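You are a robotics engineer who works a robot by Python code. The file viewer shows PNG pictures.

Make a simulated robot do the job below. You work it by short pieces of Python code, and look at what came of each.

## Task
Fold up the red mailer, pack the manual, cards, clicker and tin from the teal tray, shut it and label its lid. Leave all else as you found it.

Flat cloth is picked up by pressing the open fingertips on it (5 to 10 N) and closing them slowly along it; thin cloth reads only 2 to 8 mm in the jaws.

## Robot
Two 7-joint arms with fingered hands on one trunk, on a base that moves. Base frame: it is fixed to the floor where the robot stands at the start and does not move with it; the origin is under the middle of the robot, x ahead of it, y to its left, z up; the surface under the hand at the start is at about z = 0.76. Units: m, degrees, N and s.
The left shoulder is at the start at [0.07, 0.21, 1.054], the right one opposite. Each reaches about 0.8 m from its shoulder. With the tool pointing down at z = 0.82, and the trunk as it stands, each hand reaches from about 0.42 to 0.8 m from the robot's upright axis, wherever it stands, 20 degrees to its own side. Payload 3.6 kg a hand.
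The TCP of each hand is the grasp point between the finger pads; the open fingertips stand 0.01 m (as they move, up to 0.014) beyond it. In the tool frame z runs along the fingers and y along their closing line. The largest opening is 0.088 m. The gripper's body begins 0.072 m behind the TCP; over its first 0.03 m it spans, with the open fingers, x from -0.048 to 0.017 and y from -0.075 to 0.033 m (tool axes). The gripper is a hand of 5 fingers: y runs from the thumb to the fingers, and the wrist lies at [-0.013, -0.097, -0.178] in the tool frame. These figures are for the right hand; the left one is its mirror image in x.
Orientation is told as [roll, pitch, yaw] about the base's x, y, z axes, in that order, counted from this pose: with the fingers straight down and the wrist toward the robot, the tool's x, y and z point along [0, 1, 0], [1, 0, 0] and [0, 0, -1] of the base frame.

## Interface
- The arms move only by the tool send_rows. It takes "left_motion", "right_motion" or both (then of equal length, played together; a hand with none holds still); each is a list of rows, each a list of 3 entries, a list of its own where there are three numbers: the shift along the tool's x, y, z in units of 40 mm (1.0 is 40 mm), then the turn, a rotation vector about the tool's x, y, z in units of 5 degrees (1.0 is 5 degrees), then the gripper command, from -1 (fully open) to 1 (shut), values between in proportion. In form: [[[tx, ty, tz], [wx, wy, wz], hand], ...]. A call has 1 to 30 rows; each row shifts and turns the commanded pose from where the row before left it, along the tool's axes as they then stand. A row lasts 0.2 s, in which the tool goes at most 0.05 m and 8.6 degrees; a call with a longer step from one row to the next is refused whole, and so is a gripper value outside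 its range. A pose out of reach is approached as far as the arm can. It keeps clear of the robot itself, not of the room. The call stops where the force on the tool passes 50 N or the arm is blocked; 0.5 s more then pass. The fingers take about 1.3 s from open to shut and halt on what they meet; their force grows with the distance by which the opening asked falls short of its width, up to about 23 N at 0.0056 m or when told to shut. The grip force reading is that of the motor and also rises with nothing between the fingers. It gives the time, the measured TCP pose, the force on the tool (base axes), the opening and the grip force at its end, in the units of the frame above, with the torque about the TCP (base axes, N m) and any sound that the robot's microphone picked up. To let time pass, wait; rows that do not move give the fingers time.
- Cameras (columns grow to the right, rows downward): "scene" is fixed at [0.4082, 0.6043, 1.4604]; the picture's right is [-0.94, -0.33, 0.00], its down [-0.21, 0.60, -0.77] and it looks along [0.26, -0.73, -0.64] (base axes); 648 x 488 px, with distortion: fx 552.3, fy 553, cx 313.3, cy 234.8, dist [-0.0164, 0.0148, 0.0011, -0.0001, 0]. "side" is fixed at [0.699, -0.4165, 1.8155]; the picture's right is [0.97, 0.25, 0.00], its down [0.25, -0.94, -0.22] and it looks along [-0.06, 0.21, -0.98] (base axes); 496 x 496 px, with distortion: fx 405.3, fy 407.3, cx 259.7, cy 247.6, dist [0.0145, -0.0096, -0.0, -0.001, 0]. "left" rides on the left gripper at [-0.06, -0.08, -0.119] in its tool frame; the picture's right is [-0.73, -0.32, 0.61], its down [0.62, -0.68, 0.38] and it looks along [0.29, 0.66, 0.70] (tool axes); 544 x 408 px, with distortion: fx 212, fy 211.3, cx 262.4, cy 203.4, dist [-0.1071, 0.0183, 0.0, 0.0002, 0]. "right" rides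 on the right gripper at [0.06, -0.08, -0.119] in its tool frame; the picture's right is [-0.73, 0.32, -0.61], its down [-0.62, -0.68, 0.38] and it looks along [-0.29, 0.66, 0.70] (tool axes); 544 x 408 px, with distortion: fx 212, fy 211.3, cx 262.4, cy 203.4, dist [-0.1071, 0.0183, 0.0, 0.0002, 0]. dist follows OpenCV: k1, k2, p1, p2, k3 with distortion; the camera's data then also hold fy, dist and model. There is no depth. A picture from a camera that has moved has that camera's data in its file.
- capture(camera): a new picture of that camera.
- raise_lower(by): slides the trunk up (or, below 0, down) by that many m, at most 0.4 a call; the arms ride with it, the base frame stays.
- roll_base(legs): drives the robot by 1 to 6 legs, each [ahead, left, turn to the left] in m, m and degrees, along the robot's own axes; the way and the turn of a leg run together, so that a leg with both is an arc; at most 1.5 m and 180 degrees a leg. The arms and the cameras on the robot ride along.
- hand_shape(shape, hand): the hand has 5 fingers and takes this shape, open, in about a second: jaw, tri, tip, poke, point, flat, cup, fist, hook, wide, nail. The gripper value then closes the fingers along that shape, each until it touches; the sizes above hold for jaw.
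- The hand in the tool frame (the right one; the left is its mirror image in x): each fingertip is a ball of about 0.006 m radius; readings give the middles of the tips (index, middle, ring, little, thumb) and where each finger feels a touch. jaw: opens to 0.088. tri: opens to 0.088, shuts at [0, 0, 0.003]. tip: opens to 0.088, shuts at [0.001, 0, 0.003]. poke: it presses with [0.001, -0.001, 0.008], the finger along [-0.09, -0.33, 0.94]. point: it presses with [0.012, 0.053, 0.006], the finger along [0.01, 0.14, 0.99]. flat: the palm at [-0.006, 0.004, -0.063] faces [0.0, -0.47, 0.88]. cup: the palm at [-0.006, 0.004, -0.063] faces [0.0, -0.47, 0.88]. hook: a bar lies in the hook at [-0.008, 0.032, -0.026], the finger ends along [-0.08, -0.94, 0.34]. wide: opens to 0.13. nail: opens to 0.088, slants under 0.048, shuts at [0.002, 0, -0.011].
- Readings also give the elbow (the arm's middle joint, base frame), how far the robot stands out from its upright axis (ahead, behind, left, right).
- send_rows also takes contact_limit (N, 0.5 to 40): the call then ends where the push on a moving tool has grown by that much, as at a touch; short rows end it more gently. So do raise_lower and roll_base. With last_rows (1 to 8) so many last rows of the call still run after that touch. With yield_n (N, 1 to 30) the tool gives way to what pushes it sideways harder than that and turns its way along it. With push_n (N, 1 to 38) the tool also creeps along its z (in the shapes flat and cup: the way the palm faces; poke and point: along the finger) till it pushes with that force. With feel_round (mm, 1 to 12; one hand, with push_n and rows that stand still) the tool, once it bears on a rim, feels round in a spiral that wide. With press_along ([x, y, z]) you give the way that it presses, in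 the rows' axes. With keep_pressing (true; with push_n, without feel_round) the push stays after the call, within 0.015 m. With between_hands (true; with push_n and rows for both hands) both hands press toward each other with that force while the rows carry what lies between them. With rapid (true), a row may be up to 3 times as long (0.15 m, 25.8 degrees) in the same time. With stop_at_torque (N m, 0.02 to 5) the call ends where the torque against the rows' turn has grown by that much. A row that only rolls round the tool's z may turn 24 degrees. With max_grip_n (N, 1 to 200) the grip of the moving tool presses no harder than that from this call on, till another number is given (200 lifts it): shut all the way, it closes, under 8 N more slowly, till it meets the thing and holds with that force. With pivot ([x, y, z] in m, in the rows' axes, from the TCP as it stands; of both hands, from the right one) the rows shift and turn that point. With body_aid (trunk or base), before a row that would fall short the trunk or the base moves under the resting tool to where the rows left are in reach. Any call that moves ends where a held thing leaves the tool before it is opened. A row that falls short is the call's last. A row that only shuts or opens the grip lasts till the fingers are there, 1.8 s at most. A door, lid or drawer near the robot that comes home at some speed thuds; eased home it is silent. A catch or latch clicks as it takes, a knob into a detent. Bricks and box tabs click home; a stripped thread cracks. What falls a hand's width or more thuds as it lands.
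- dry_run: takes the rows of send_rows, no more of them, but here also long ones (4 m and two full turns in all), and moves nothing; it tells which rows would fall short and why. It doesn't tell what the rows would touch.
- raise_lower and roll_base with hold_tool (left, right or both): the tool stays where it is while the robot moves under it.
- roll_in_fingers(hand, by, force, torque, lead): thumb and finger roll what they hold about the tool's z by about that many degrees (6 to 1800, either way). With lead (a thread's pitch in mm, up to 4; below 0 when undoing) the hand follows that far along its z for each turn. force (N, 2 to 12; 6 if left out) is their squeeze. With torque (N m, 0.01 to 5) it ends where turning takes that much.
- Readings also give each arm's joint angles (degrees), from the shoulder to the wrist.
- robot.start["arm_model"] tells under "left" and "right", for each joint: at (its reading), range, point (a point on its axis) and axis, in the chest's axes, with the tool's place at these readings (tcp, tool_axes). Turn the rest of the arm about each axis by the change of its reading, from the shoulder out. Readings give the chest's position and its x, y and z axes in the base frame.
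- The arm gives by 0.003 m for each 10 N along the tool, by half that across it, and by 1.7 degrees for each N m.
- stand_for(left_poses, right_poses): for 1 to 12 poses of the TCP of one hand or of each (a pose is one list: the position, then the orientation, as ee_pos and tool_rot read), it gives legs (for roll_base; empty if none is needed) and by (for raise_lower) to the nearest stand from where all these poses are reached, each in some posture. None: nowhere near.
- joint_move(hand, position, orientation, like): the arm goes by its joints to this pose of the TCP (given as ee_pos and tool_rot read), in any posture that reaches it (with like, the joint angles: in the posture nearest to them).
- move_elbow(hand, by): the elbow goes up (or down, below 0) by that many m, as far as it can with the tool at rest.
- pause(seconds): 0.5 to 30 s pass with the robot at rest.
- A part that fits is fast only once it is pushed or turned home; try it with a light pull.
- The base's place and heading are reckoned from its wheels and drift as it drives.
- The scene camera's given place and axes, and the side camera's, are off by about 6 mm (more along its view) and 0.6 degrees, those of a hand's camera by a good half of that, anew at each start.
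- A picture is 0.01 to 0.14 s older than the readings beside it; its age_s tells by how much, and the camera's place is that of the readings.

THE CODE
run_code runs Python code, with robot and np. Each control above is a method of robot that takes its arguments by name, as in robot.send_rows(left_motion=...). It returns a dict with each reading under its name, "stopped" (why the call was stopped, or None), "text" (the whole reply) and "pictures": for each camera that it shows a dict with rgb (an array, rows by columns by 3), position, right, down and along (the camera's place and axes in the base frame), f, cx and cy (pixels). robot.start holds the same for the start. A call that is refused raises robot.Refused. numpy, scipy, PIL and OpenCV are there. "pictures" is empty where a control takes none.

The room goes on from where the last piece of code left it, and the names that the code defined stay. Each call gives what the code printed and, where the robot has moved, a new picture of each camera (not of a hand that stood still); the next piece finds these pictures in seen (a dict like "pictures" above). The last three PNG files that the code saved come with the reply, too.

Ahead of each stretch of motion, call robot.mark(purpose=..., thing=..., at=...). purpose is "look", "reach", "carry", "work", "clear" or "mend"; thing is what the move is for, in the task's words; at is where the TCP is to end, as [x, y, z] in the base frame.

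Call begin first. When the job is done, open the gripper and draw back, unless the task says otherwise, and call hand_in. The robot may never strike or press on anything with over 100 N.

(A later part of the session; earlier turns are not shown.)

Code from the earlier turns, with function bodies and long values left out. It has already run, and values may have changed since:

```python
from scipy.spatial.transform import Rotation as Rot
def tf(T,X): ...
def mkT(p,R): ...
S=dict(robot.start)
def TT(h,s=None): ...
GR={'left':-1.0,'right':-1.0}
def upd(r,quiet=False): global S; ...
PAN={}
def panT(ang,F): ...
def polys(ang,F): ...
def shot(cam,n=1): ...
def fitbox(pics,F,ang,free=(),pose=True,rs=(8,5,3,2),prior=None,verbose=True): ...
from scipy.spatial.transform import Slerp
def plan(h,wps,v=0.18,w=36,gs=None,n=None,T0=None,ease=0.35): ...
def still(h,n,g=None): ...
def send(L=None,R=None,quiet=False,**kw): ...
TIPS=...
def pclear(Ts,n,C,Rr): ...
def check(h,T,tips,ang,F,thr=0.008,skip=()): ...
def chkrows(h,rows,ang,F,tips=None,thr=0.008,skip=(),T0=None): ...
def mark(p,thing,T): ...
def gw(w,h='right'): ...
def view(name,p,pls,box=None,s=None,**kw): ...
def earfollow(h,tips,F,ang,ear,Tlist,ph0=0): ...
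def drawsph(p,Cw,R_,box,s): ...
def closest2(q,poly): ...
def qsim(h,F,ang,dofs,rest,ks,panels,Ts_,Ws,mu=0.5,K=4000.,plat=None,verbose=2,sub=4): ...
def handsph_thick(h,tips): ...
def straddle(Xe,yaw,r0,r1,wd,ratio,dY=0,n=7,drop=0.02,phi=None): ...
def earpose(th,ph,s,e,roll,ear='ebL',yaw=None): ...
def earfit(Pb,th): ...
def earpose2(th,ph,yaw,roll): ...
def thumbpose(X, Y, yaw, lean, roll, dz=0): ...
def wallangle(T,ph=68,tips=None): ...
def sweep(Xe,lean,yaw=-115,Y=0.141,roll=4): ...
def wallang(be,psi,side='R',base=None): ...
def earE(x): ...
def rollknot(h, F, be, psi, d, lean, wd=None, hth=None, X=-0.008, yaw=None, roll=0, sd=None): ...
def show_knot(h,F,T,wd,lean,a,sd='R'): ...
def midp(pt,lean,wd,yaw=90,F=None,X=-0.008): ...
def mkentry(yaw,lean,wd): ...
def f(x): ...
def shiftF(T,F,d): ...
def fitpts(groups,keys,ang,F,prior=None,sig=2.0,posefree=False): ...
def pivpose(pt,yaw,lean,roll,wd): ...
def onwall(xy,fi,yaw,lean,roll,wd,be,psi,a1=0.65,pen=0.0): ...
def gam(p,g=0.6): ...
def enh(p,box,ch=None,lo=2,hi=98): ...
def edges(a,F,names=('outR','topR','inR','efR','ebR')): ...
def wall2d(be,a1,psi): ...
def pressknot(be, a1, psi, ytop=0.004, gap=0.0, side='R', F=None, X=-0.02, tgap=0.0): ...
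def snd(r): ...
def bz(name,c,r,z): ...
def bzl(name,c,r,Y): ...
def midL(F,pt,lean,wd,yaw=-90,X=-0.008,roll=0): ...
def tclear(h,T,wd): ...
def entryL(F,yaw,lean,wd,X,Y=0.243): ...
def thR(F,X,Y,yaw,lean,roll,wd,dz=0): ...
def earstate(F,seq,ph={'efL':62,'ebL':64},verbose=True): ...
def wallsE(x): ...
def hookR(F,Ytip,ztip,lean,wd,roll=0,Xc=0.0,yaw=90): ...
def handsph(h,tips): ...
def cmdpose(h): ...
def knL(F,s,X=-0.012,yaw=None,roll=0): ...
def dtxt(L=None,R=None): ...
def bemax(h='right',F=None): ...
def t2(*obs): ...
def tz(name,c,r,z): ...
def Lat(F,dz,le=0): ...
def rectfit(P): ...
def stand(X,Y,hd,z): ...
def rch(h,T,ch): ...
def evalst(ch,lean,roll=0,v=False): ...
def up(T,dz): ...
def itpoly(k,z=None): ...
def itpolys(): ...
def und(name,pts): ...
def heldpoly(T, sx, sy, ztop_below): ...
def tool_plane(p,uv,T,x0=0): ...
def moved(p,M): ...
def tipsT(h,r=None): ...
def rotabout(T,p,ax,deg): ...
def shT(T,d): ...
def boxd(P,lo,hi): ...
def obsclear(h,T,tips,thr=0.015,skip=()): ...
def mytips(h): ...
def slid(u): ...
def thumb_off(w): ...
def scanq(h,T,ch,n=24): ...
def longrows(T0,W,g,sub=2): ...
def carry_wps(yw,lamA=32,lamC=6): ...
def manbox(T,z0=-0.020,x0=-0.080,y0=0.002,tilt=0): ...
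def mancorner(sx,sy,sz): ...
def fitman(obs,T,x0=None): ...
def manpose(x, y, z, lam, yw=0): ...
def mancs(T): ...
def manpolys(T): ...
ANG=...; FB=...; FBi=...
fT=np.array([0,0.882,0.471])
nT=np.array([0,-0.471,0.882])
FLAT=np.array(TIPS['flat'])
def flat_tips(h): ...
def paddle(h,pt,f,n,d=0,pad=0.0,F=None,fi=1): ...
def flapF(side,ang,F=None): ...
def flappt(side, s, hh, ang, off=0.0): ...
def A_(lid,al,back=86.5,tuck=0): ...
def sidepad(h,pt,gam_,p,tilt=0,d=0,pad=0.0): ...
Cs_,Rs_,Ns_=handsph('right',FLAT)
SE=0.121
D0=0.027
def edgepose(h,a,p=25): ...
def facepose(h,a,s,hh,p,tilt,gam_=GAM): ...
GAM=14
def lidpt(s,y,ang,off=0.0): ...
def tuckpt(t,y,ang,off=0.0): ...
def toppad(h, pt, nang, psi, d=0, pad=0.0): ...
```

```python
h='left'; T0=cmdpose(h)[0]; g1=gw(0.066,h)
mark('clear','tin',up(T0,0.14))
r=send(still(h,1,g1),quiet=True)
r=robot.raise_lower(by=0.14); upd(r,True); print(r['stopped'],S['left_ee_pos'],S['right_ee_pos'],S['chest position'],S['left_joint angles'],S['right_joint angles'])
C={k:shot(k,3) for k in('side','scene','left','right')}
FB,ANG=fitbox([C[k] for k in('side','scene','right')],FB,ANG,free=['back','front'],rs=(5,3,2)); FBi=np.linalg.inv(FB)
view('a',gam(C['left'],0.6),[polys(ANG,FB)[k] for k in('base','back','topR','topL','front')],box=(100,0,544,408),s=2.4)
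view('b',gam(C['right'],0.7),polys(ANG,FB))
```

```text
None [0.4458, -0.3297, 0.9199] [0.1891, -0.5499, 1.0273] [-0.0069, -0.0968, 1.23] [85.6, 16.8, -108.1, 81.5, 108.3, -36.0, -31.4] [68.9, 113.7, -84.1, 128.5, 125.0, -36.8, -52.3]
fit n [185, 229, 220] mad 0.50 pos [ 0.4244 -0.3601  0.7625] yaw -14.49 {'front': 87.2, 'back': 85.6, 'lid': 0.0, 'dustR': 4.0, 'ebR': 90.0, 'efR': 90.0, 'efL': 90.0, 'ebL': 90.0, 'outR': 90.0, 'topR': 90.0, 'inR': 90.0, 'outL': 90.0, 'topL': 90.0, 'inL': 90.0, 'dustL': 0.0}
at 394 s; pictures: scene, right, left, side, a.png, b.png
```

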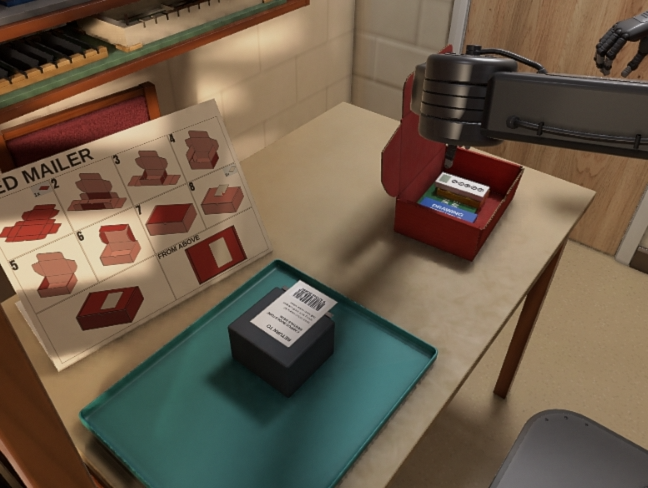

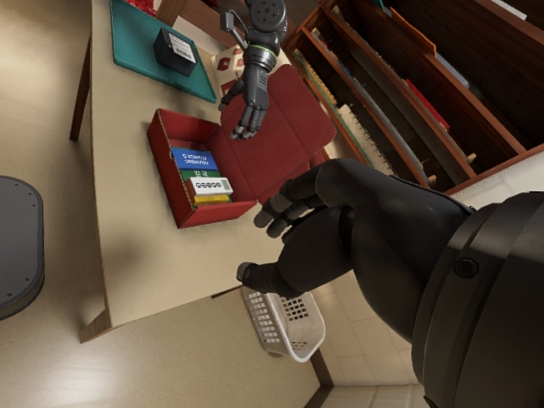

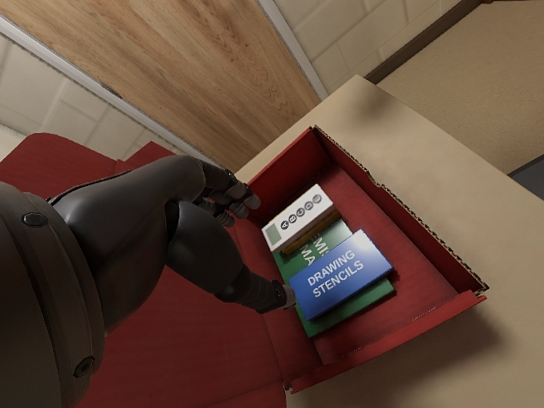

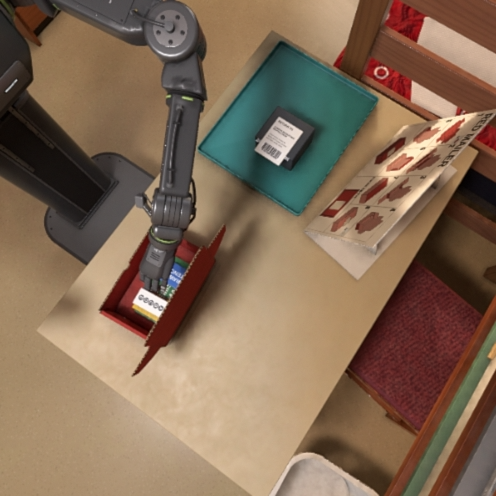

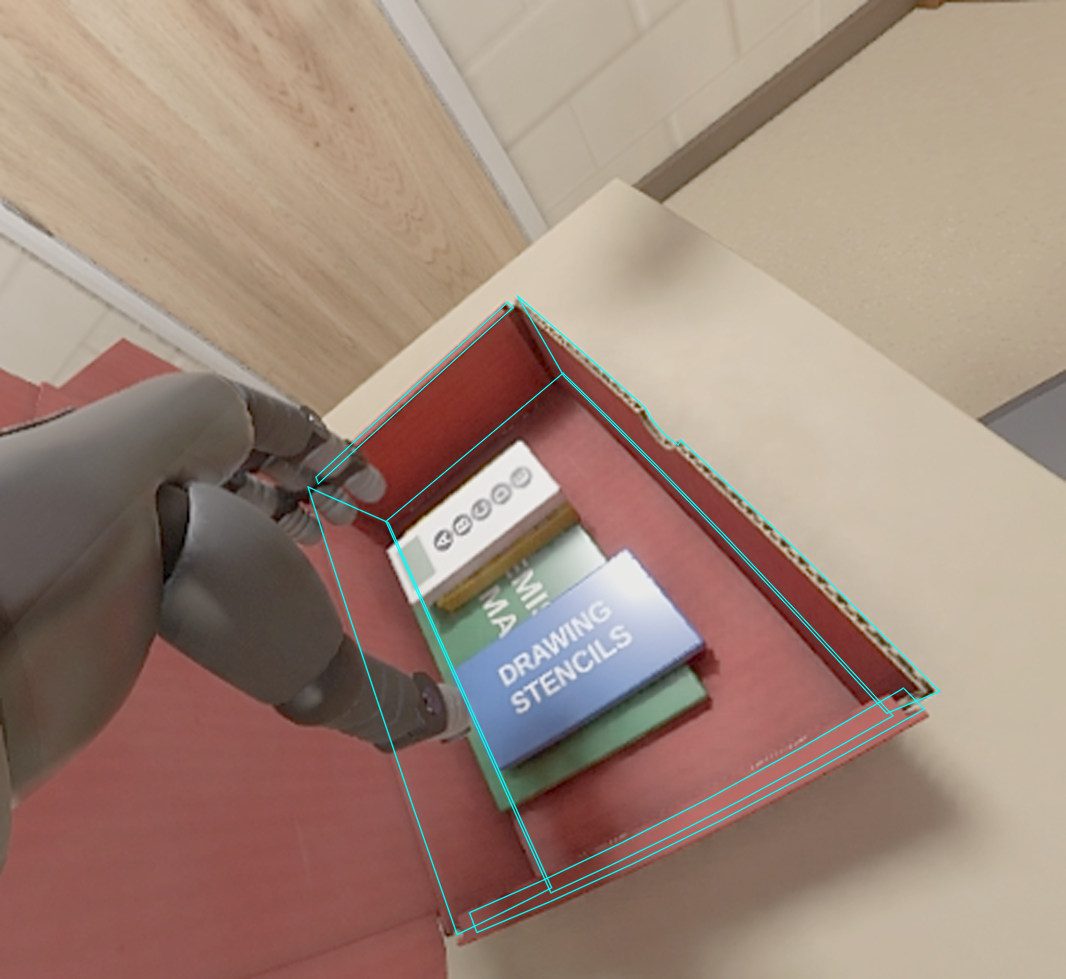

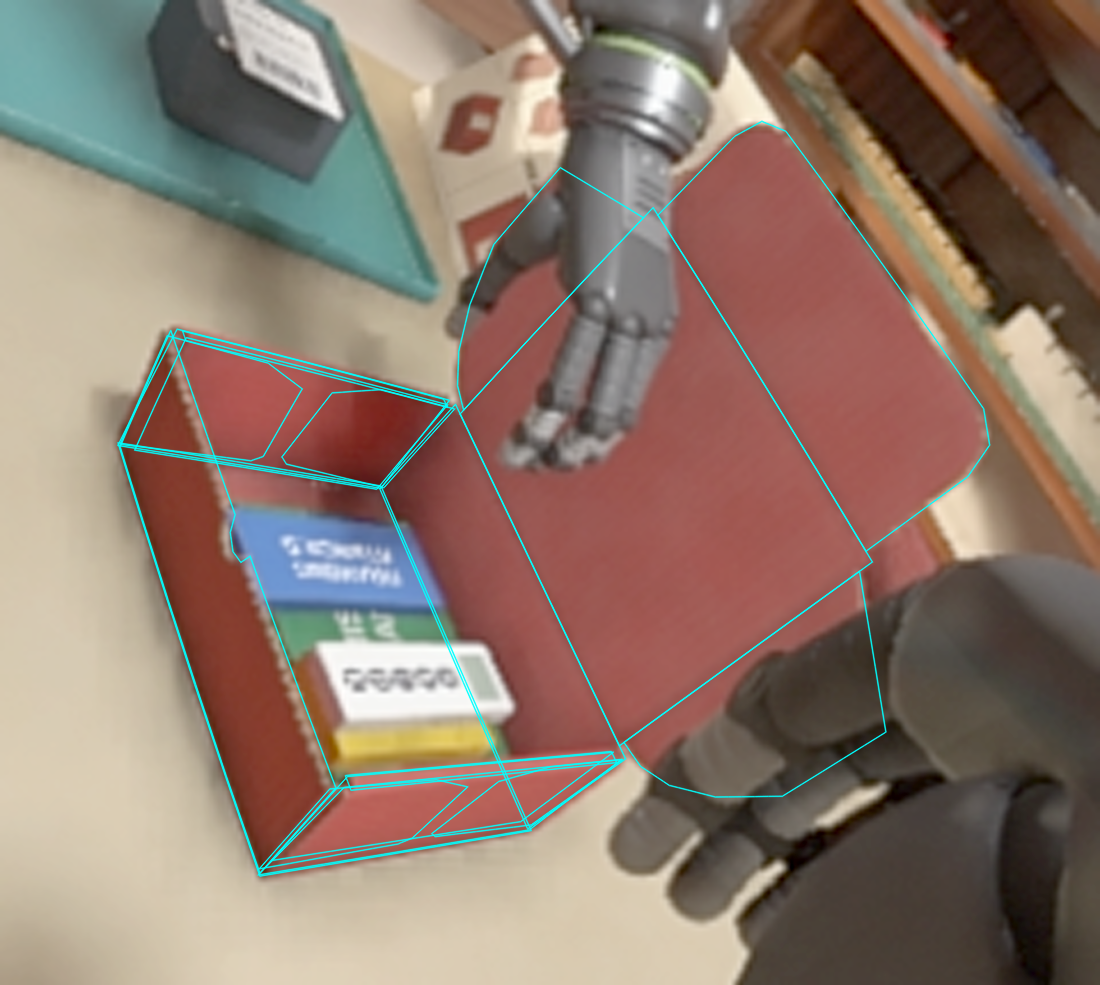

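```python
print(check('left',TT('left'),FLAT,ANG,FB,0.03))
Tpre={hh:edgepose(hh,A_(0,0)) for hh in('left','right')}
mark('reach','red mailer dust flaps',Tpre['left'])
for hh in('left','right'):
    r=robot.hand_shape(shape='flat',hand=hh); upd(r,True); GR[hh]=-1; print(r['stopped'],S[hh+'_fingertips'],S[hh+'_width'])
C={k:shot(k,3) for k in('side','scene','left','right')}
def sphlines(h,T,tips):
    Cs_,Rs_,Ns_=handsph(h,tips); return [tf(T,np.r_[Cs_[Ns_==f+'P'],Cs_[Ns_==f],Cs_[Ns_==f][::-1],Cs_[Ns_==f+'P'][::-1]]) for f in('index','middle','thumb')]
view('a',gam(C['right'],0.7),sphlines('left',TT('left'),FLAT),box=(205,50,305,175),s=8)
view('b',gam(C['left'],0.7),sphlines('left',TT('left'),FLAT),box=(80,80,330,330),s=4)
view('c',gam(C['scene'],0.7),sphlines('right',TT('right'),FLAT),box=(540,0,648,110),s=8)
```

```text
{}
None [[-0.01, 0.0792, -0.0193], [0.0091, 0.084, -0.0124], [0.0269, 0.0775, -0.0157], [0.0452, 0.0596, -0.0258], [-0.04, 0.0439, -0.0379]] 0.0806
None [[0.0094, 0.0783, -0.019], [-0.0095, 0.0839, -0.0115], [-0.0268, 0.0786, -0.017], [-0.0462, 0.0606, -0.0266], [0.0388, 0.0435, -0.0388]] 0.0805
at 396 s; pictures: scene, right, left, side, a.png, b.png, c.png
```

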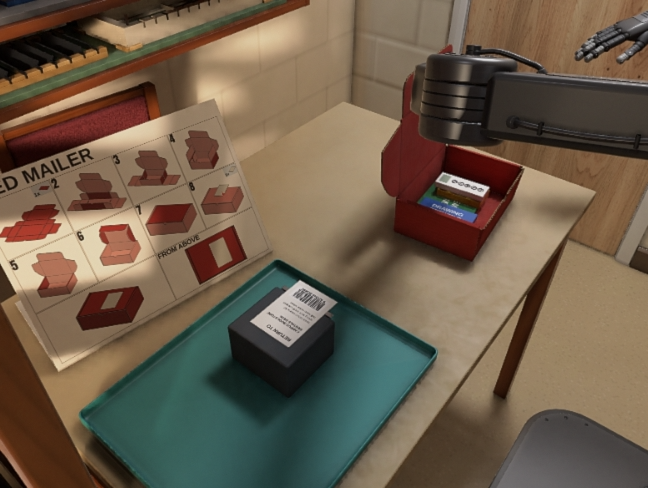

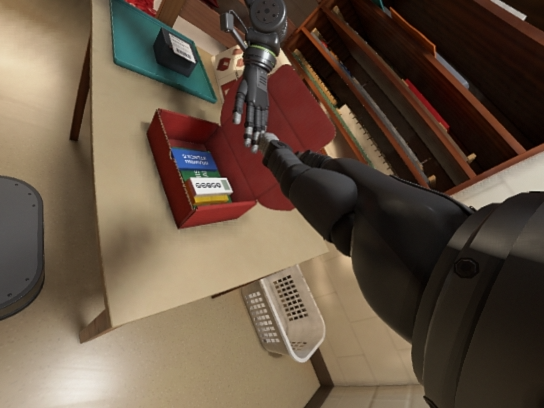

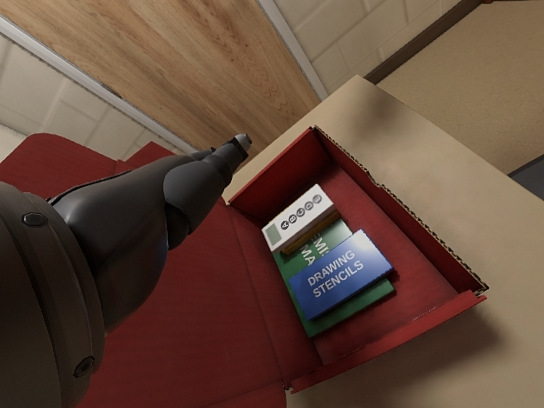

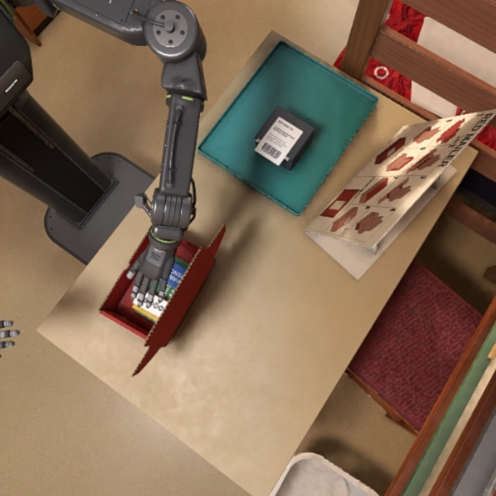

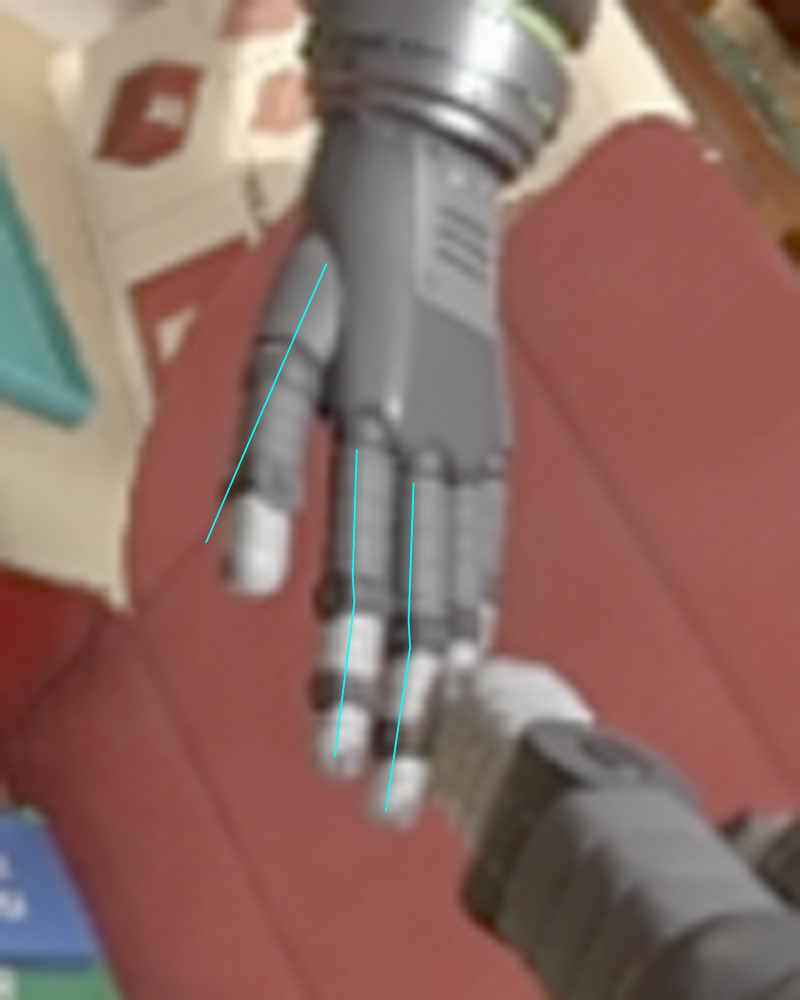

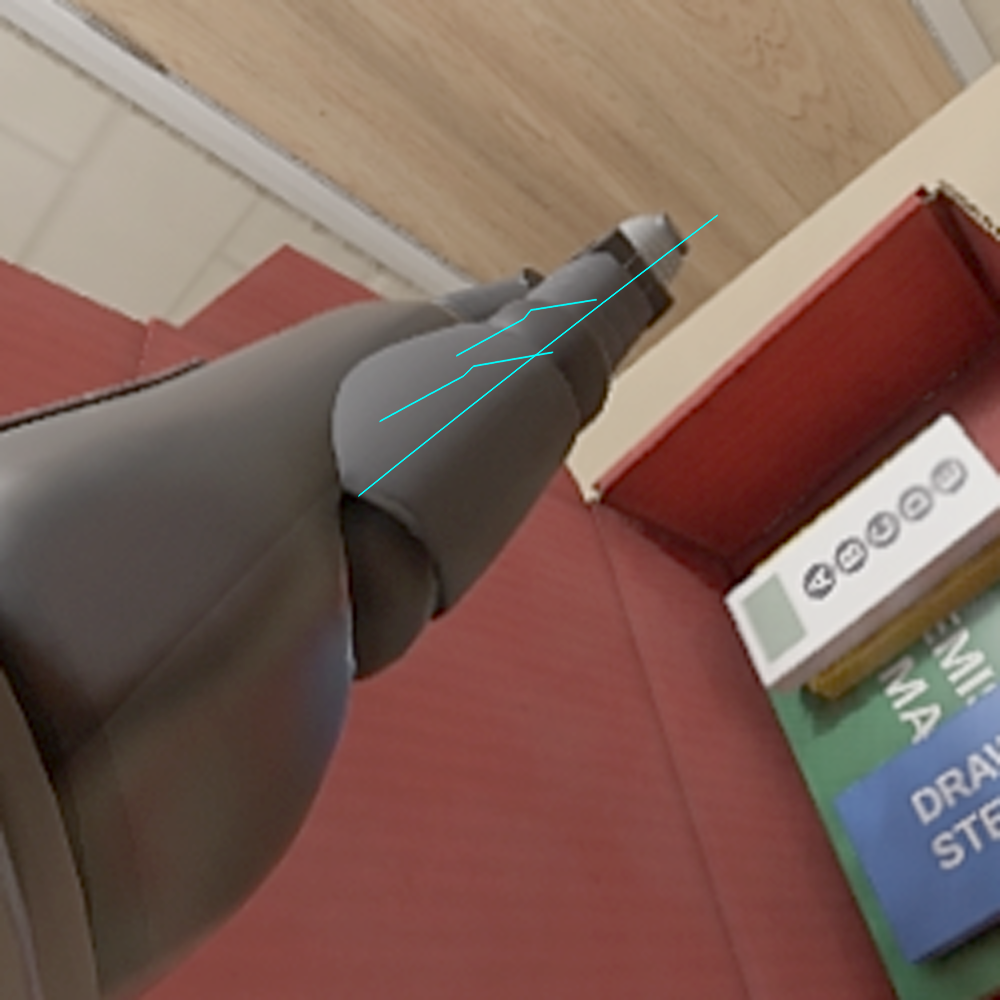

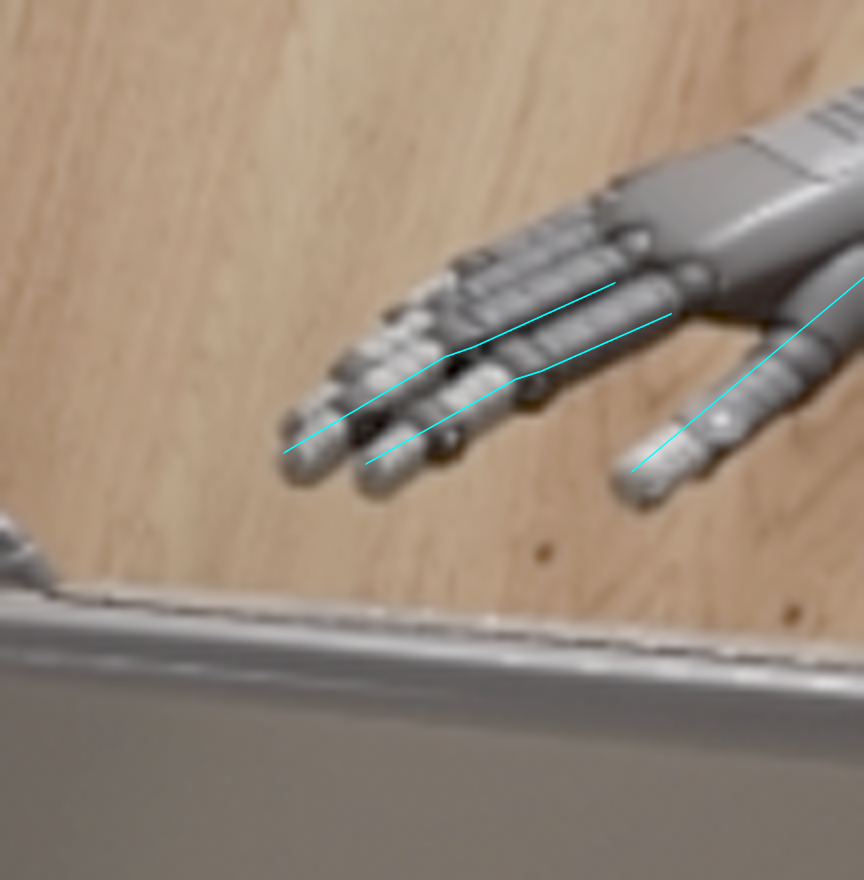

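```python
FB,ANG=fitbox([C[k] for k in('side','scene','right','left')],FB,{**ANG,'back':86.5,'front':86},free=['back','front','outL','outR'],rs=(5,3,2)); FBi=np.linalg.inv(FB)
SD={'left':'L','right':'R'}; SG={'left':1,'right':-1}
def flapgap(h,T,a,tips=None):
    Cs_,Rs_,Ns_=handsph(h,FLAT if tips is None else tips); d=pclear(panT(a,FB),'dust'+SD[h],tf(T,Cs_),Rs_); i=d.argmin(); return d[i],str(Ns_[i])
def shB(T,d):
    U=T.copy(); U[:3,3]+=FB[:3,:3]@np.array(d,float); return U
def touchY(h,T,a,gap=0.0):
    T=shB(T,[0,SG[h]*0.02,0])
    for i in range(12): T=shB(T,[0,-SG[h]*(flapgap(h,T,a)[0]-gap),0])
    return T
OV=0.025
def edgepose(h,a,p=25):
    e=flappt(SD[h],SE,0.068,a,0.002)
    return touchY(h,sidepad(h,e+[OV,-SG[h]*0.006,-0.011],GAM,p),a)
for al in (0,20,40,55,62,70,80,97):
    a=A_(0,al); T=edgepose('left',a); q=tf(np.linalg.inv(panT(a,FB)['dustL'])@T,flat_tips('left'))
    print(al,flapgap('left',T,a)[1],(tf(FBi@T,flat_tips('left')[1])-flappt('L',SE,0.068,a,0.002)).round(4),(q[1]-[0.1601,0.1128,0]).round(4))
Tc={hh:edgepose(hh,A_(0,0 if hh=='left' else 2)) for hh in('left','right')}
Tpre={hh:shB(Tc[hh],[0.014,SG[hh]*0.006,0]) for hh in Tc}
T0L=cmdpose('left')[0]; T0R=cmdpose('right')[0]
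def mix(A,B,u,d=(0,0,0)):
    sl=Slerp([0,1],Rot.from_matrix([A[:3,:3],B[:3,:3]])); return shB(mkT(A[:3,3]*(1-u)+B[:3,3]*u,sl(u).as_matrix()),d)
WL=[mix(T0L,Tpre['left'],0.5,(-0.035,0.05,0.02)),shB(Tpre['left'],[-0.02,0.035,0.004]),Tpre['left']]
WR=[mix(T0R,Tpre['right'],0.5,(0,-0.02,0)),shB(Tpre['right'],[-0.02,-0.035,0.004]),Tpre['right']]
n=max(len(plan('left',WL,v=[0.18,0.18,0.08],w=40,T0=T0L)),len(plan('right',WR,v=[0.18,0.18,0.08],w=40,T0=T0R)))
L=plan('left',WL,v=[0.18,0.18,0.08],w=40,T0=T0L,n=n); R=plan('right',WR,v=[0.18,0.18,0.08],w=40,T0=T0R,n=n)
print(n,robot.dry_run(left_motion=L,right_motion=R)['text'].split('\n')[0])
chkrows('left',L,ANG,FB,tips=FLAT,thr=0.015,T0=T0L); chkrows('right',R,ANG,FB,tips=FLAT,thr=0.015,T0=T0R)
print(max(np.linalg.norm(r[1]) for r in L+R),max(np.linalg.norm(r[0]) for r in L+R))
```

```text
fit n [186, 246, 240, 87] mad 0.52 pos [ 0.4248 -0.3589  0.7625] yaw -14.44 {'front': 87.2, 'back': 85.6, 'lid': 0.0, 'dustR': 4.0, 'ebR': 90.0, 'efR': 90.0, 'efL': 90.0, 'ebL': 90.0, 'outR': 88.4, 'topR': 90.0, 'inR': 90.0, 'outL': 89.0, 'topL': 90.0, 'inL': 90.0, 'dustL': 0.0}
0 ring [ 0.025  -0.0034 -0.011 ] [ 0.1115  0.0646 -0.0276]
20 ring [ 0.025  -0.0037 -0.011 ] [ 0.1115  0.0557 -0.0248]
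40 ring [ 0.025 -0.004 -0.011] [ 0.1115  0.0485 -0.0191]
55 ring [ 0.025  -0.0041 -0.011 ] [ 0.1115  0.0447 -0.0133]
62 ring [ 0.025  -0.0041 -0.011 ] [ 0.1115  0.0435 -0.0104]
70 middle [ 0.025  -0.0027 -0.011 ] [ 0.1115  0.043  -0.0082]
80 middle [ 0.025   0.0018 -0.011 ] [ 0.1115  0.0431 -0.0082]
97 middle [ 0.025   0.0094 -0.011 ] [ 0.1115  0.0414 -0.0082]
22 every row is in reach
  chk left 4 {'lid': ('little', 14)}
  chk left 5 {'lid': ('little', 11)}
  chk left 6 {'lid': ('little', 8), 'dustL': ('little', 11)}
  chk left 7 {'lid': ('little', 9), 'dustL': ('little', 6)}
  chk left 8 {'lid': ('ring', 6), 'tuck': ('ring', 13), 'dustL': ('little', 5)}
  chk left 9 {'lid': ('middle', 6), 'tuck': ('middle', 8), 'dustL': ('ring', 2)}
  chk left 10 {'lid': ('middle', 8), 'tuck': ('middle', 15), 'dustL': ('ring', -2)}
  chk left 11 {'dustL': ('ring', -5)}
  chk left 12 {'dustL': ('ring', -5)}
  chk left 13 {'dustL': ('ring', -2)}
  chk left 14 {'dustL': ('middle', 9)}
  chk left 20 {'dustL': ('ring', 14)}
  chk left 21 {'dustL': ('little', 9)}
  chk right 20 {'dustR': ('little', 11)}
  chk right 21 {'dustR': ('little', 9)}
1.561732659409705 0.4271117939675024
at 396 s; pictures: scene, side
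```

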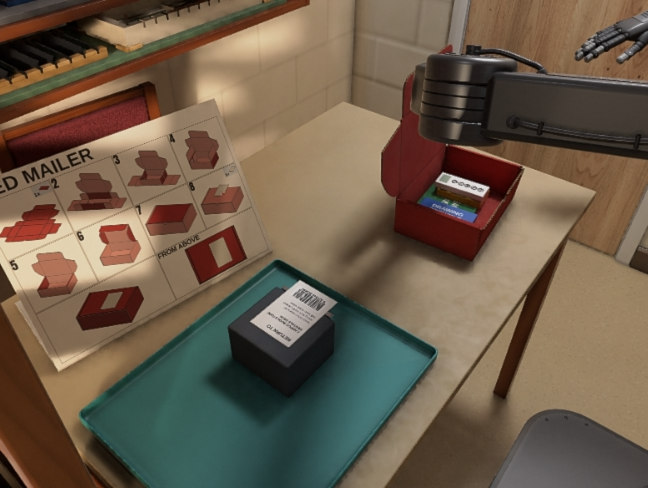

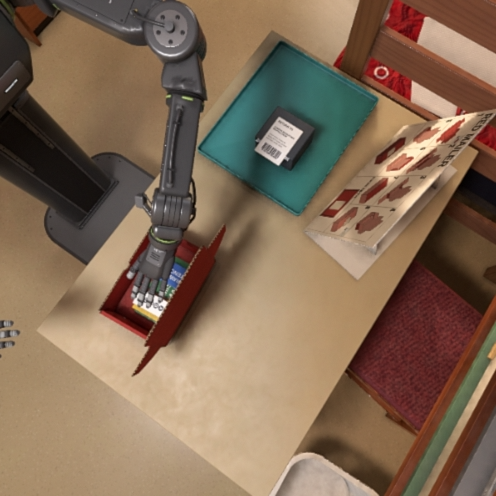

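```python
import inspect
C={k:shot(k,2) for k in('side','scene','left','right')}
view('a',C['side'],polys(ANG,FB)); view('b',C['scene'],polys(ANG,FB)); view('c',C['left'],polys(ANG,FB))
print(ANG); print(np.round(FB,4))
for h in('left','right'):
    print(h,np.round(FBi@TT(h),3)); print(np.round(FBi@Tpre[h],3)); print(np.round(FBi@Tc[h],3))
print([np.round(FBi@w,3) for w in WL])
print(S['text'])
```

```text
{'front': np.float64(87.15609041670369), 'back': np.float64(85.63042450852632), 'lid': 0, 'dustR': 4, 'ebR': 90, 'efR': 90, 'efL': 90, 'ebL': 90, 'outR': np.float64(88.36952847173477), 'topR': 90, 'inR': 90, 'outL': np.float64(88.9596457132098), 'topL': 90, 'inL': 90, 'dustL': 0}
[[ 0.9684  0.2493  0.      0.4248]
 [-0.2493  0.9684  0.     -0.3589]
 [ 0.      0.      1.      0.7625]
 [ 0.      0.      0.      1.    ]]
left [[ 1.    -0.006 -0.004  0.013]
 [-0.006 -1.    -0.005  0.034]
 [-0.003  0.005 -1.     0.158]
 [ 0.     0.     0.     1.   ]]
[[-0.41   0.89   0.201  0.061]
 [ 0.102  0.264 -0.959  0.146]
 [-0.906 -0.373 -0.199  0.225]
 [ 0.     0.     0.     1.   ]]
[[-0.41   0.89   0.201  0.047]
 [ 0.102  0.264 -0.959  0.14 ]
 [-0.906 -0.373 -0.199  0.225]
 [ 0.     0.     0.     1.   ]]
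right [[-0.636  0.759  0.14  -0.181]
 [ 0.772  0.627  0.109 -0.244]
 [-0.005  0.177 -0.984  0.265]
 [ 0.     0.     0.     1.   ]]
[[ 0.41   0.89   0.201  0.059]
 [ 0.102 -0.264  0.959 -0.146]
 [ 0.906 -0.373 -0.199  0.226]
 [ 0.     0.     0.     1.   ]]
[[ 0.41   0.89   0.201  0.045]
 [ 0.102 -0.264  0.959 -0.14 ]
 [ 0.906 -0.373 -0.199  0.226]
 [ 0.     0.     0.     1.   ]]
[array([[ 0.484,  0.827, -0.285,  0.002],
       [ 0.535, -0.538, -0.651,  0.14 ],
       [-0.692,  0.163, -0.703,  0.212],
       [ 0.   ,  0.   ,  0.   ,  1.   ]]), array([[-0.41 ,  0.89 ,  0.201,  0.041],
       [ 0.102,  0.264, -0.959,  0.181],
       [-0.906, -0.373, -0.199,  0.229],
       [ 0.   ,  0.   ,  0.   ,  1.   ]]), array([[-0.41 ,  0.89 ,  0.201,  0.061],
       [ 0.102,  0.264, -0.959,  0.146],
       [-0.906, -0.373, -0.199,  0.225],
       [ 0.   ,  0.   ,  0.   ,  1.   ]])]
t: 396.2
left_ee_pos: [0.4456, -0.3296, 0.9203]
left_tool_rot: [-0.2, -0.3, -104.8]
left_force: [0.9, -0.3, -0.3]
left_torque: [-0.01, 0.0, 0.05]
left_width: 0.0001
left_grasp_force: 0.0
left_shape: flat
left_fingertips: [[-0.0103, 0.0822, -0.0212], [0.0087, 0.0888, -0.0157], [0.0284, 0.082, -0.0193], [0.0463, 0.0605, -0.0279], [-0.0338, 0.0467, -0.0408]]
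left_joint angles: [85.7, 16.8, -108.1, 81.6, 108.3, -36.0, -31.4]
left_elbow: [0.4325, 0.0356, 1.1995]
right_ee_pos: [0.189, -0.5497, 1.0278]
right_tool_rot: [-0.3, -10.2, 25.1]
right_force: [0.5, 0.5, 0.0]
right_torque: [-0.02, 0.01, 0.02]
right_width: 0.0805
right_grasp_force: 0.0
right_shape: flat
right_fingertips: [[0.0094, 0.0783, -0.019], [-0.0095, 0.0839, -0.0115], [-0.0268, 0.0786, -0.017], [-0.0462, 0.0606, -0.0266], [0.0388, 0.0435, -0.0388]]
right_joint angles: [69.0, 113.8, -84.0, 128.5, 125.0, -36.9, -52.3]
right_elbow: [-0.2004, -0.5598, 1.2688]
trunk travel left (down, up): [-0.768, 0.172]
robot x, y, heading: [-0.0069, -0.0903, -19.9]
stands out: [0.566, 0.267, 0.343, 0.564]
chest position: [-0.007, -0.0967, 1.23]
chest axes: [[0.9393, -0.3432, -0.0021], [0.3432, 0.9393, 0.0015], [0.0014, -0.0021, 1.0]]
stops so far: 1, the hardest at 53 N
at 396 s; pictures: a.png, b.png, c.png
```

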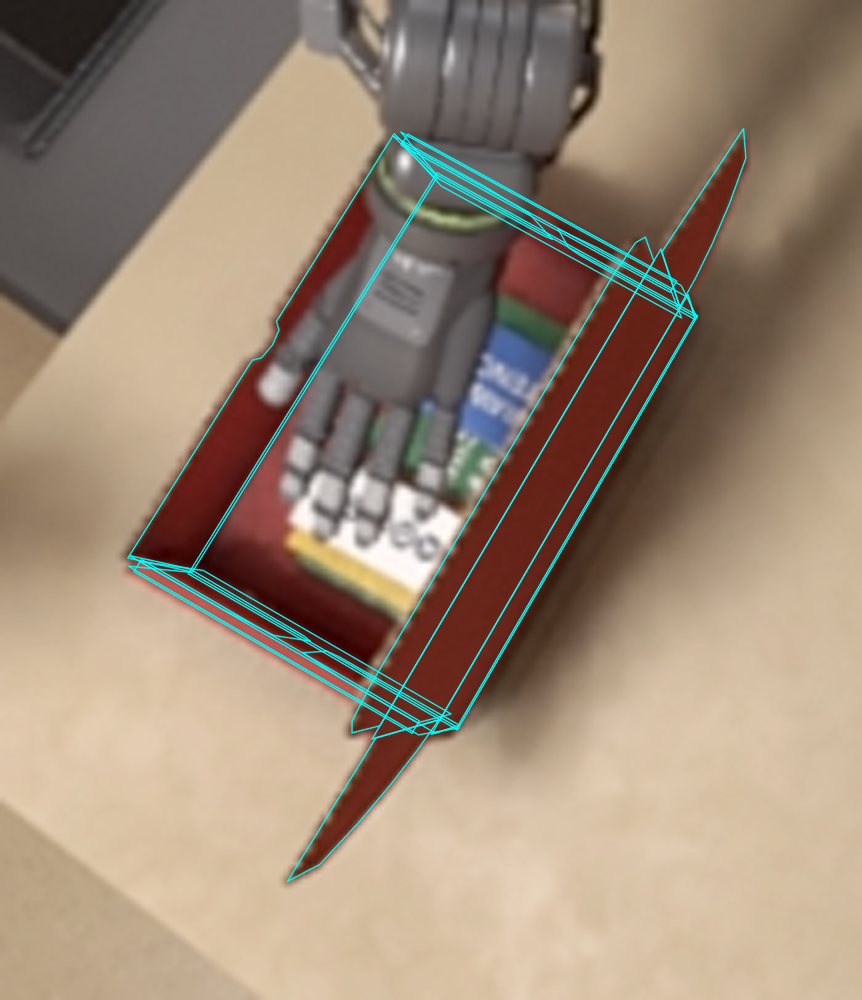

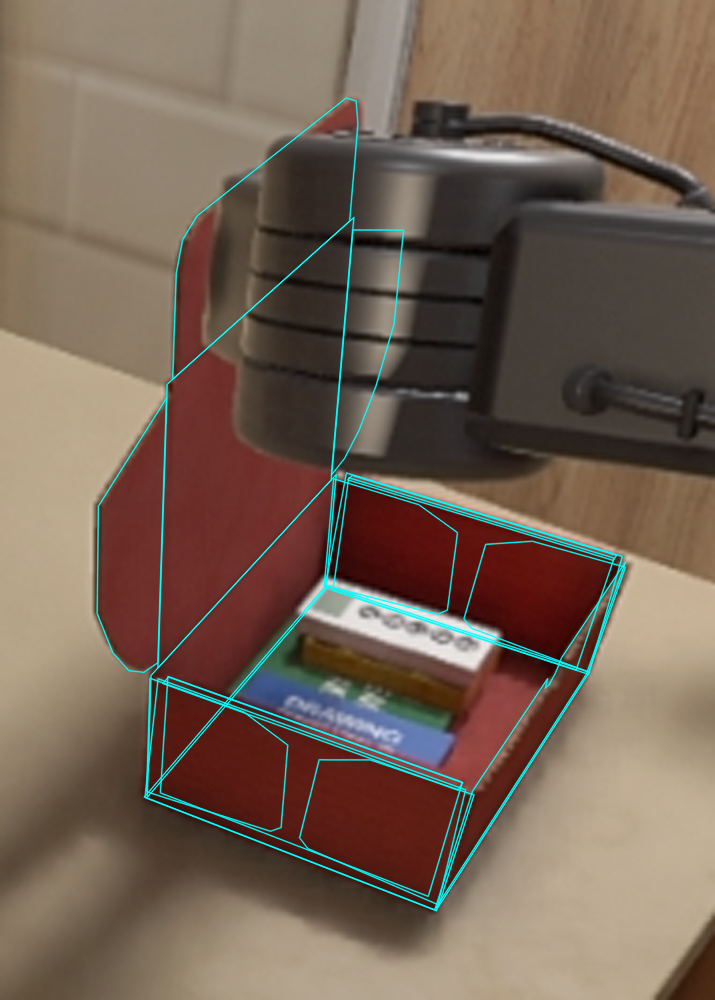

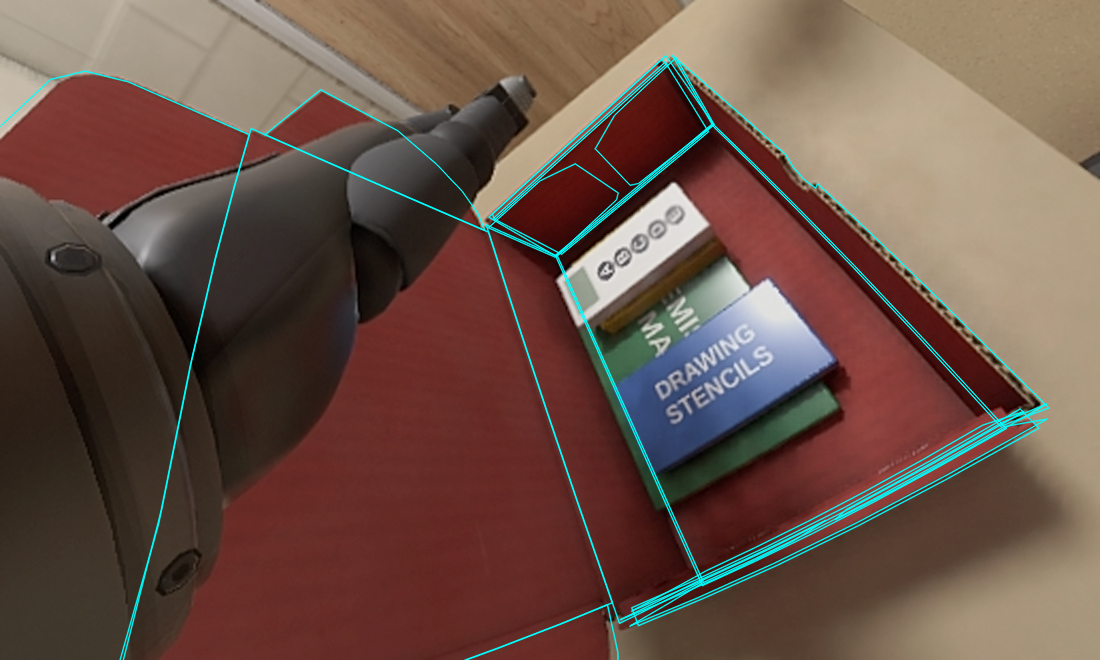

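```python
print([np.round(FBi@w,3) for w in WR])
T0=TT('left'); h='left'
ANG['tuck']=0
for d1,d2,d3 in [((-0.045,0.04,0.0),(-0.045,0.075,0.01),(-0.008,0.035,0.003)),((-0.04,0.05,0.0),(-0.04,0.08,0.01),(-0.008,0.035,0.003)),((-0.035,0.06,0.0),(-0.03,0.08,0.01),(-0.005,0.03,0.003))]:
    WL=[mix(T0,Tpre[h],0.3,d1),mix(T0,Tpre[h],0.75,d2),shB(Tpre[h],d3),Tpre[h]]
    L=plan(h,WL,v=[0.18,0.18,0.14,0.07],w=36)
    print(len(L)); chkrows(h,L,ANG,FB,tips=FLAT,thr=0.012)
    print(dtxt(L,None))
```

```text
[array([[-0.123,  0.992, -0.017, -0.061],
       [ 0.727,  0.102,  0.679, -0.214],
       [ 0.675,  0.071, -0.734,  0.246],
       [ 0.   ,  0.   ,  0.   ,  1.   ]]), array([[ 0.41 ,  0.89 ,  0.201,  0.039],
       [ 0.102, -0.264,  0.959, -0.181],
       [ 0.906, -0.373, -0.199,  0.23 ],
       [ 0.   ,  0.   ,  0.   ,  1.   ]]), array([[ 0.41 ,  0.89 ,  0.201,  0.059],
       [ 0.102, -0.264,  0.959, -0.146],
       [ 0.906, -0.373, -0.199,  0.226],
       [ 0.   ,  0.   ,  0.   ,  1.   ]])]
24
  chk left 13 {'dustL': ('middle', 9)}
  chk left 14 {'dustL': ('middle', 9)}
  chk left 23 {'dustL': ('little', 9)}
every row is in reach
24
  chk left 11 {'dustL': ('ring', 11)}
  chk left 12 {'dustL': ('ring', 7)}
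  chk left 13 {'dustL': ('middle', 7)}
  chk left 23 {'dustL': ('little', 9)}
every row is in reach
24
  chk left 9 {'dustL': ('little', 11)}
  chk left 10 {'dustL': ('ring', 7)}
  chk left 11 {'dustL': ('ring', 2)}
  chk left 12 {'dustL': ('ring', -1)}
  chk left 13 {'dustL': ('middle', 5)}
  chk left 23 {'dustL': ('little', 9)}
every row is in reach
at 396 s; pictures: scene, side
```

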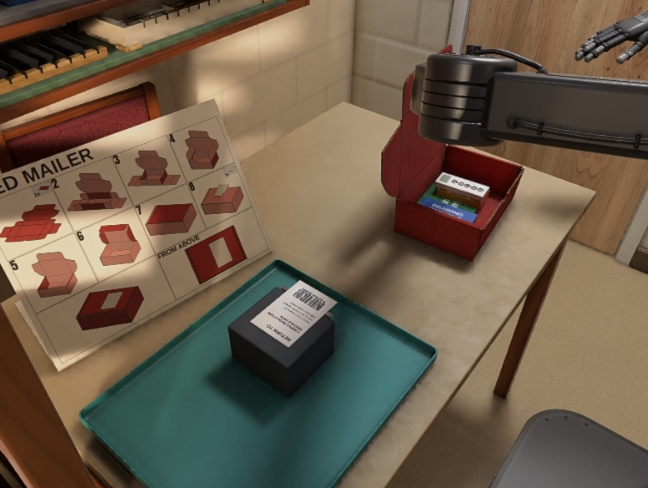

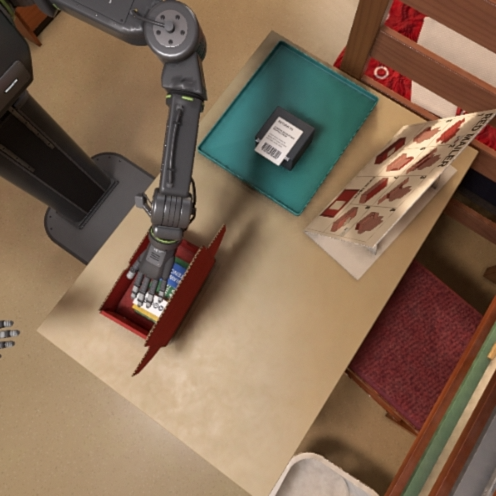

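```python
h='left'; T0=TT(h)
WL=[mix(T0,Tpre[h],0.3,(-0.045,0.05,0.0)),mix(T0,Tpre[h],0.75,(-0.06,0.085,0.01)),shB(Tpre[h],(-0.015,0.04,0.003)),Tpre[h]]
L=plan(h,WL,v=[0.18,0.18,0.16,0.08],w=38); print(len(L))
chkrows(h,L,ANG,FB,tips=FLAT,thr=0.014)
R=plan('right',WR,v=[0.18,0.18,0.07],w=36,n=len(L))
chkrows('right',R,ANG,FB,tips=FLAT,thr=0.014)
print(dtxt(L,R))
r=robot.dry_run(left_motion=L,right_motion=R); print(r['text'])
```

```text
23
  chk left 21 {'dustL': ('little', 14)}
  chk left 22 {'dustL': ('little', 9)}
  chk right 21 {'dustR': ('little', 11)}
  chk right 22 {'dustR': ('little', 9)}
every row is in reach
every row is in reach
left fingertips at the last pose, as now bent (base frame): [[0.6, -0.211, 0.972], [0.6, -0.212, 0.951], [0.587, -0.205, 0.937], [0.561, -0.194, 0.93], [0.578, -0.199, 1.01]]
right fingertips at the last pose, as now bent (base frame): [[0.505, -0.567, 0.972], [0.504, -0.563, 0.953], [0.49, -0.566, 0.94], [0.463, -0.566, 0.931], [0.482, -0.569, 1.017]]
at 396 s; pictures: scene, side
```

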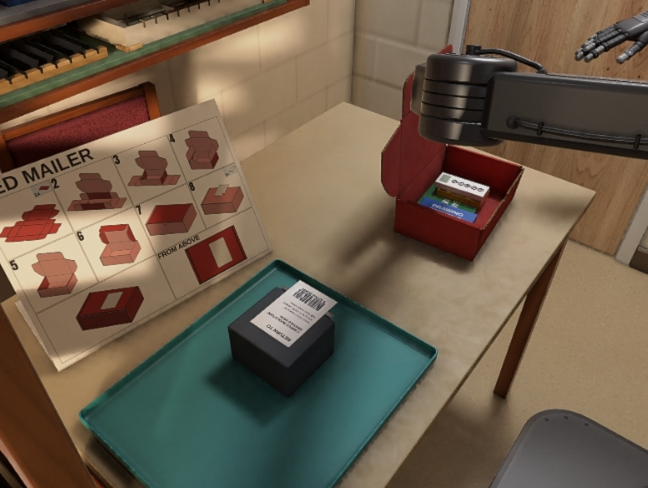

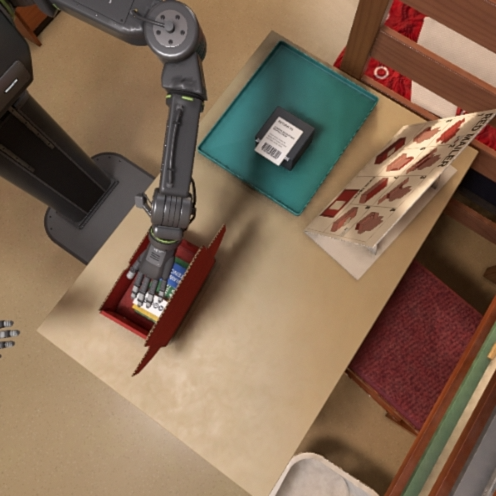

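```python
mark('reach','dust flaps of the red mailer',Tpre['left'])
r=send(L,R)
print(r['left_fingertips'],r['right_fingertips'])
C={k:shot(k,2) for k in('side','scene','left','right')}
view('a',C['side'],polys(ANG,FB)); view('b',C['left'],polys(ANG,FB)); view('c',C['right'],polys(ANG,FB))
```

```text
t 401.5 stopped None
   left_ee_pos: [0.5196, -0.2329, 0.9883]
   left_tool_rot: [-77.5, 21.7, 2.0]
   left_force: [0.1, 1.0, -0.1]
   left_torque: [-0.04, 0.01, -0.04]
   left_width: 0.0001
   left_grasp_force: 0.1
   left_joint angles: [78.0, 48.6, -111.1, 113.0, 164.0, 32.0, 20.2]
   right_ee_pos: [0.4451, -0.5128, 0.9888]
   right_tool_rot: [77.5, 21.8, -31.0]
   right_force: [0.3, -0.7, -1.5]
   right_torque: [0.01, 0.0, 0.01]
   right_width: 0.0
   right_grasp_force: 0.1
   right_joint angles: [47.7, 65.4, -67.0, 89.5, 142.9, -23.2, 23.4]
   left joints allow a turn about the tool's z of: [150.0, 0.0]
   right joints allow a turn about the tool's z of: [90.0, -80.0]
   stops so far: 1, the hardest at 53 N
[[-0.0103, 0.0822, -0.0212], [0.0087, 0.0888, -0.0157], [0.0284, 0.082, -0.0193], [0.0449, 0.0595, -0.0259], [-0.0338, 0.0467, -0.0408]] [[0.0108, 0.0809, -0.0201], [-0.009, 0.0889, -0.0159], [-0.0268, 0.0786, -0.017], [-0.0461, 0.0641, -0.0301], [0.0335, 0.0468, -0.0389]]
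at 401 s; pictures: scene, right, left, side, a.png, b.png, c.png
```

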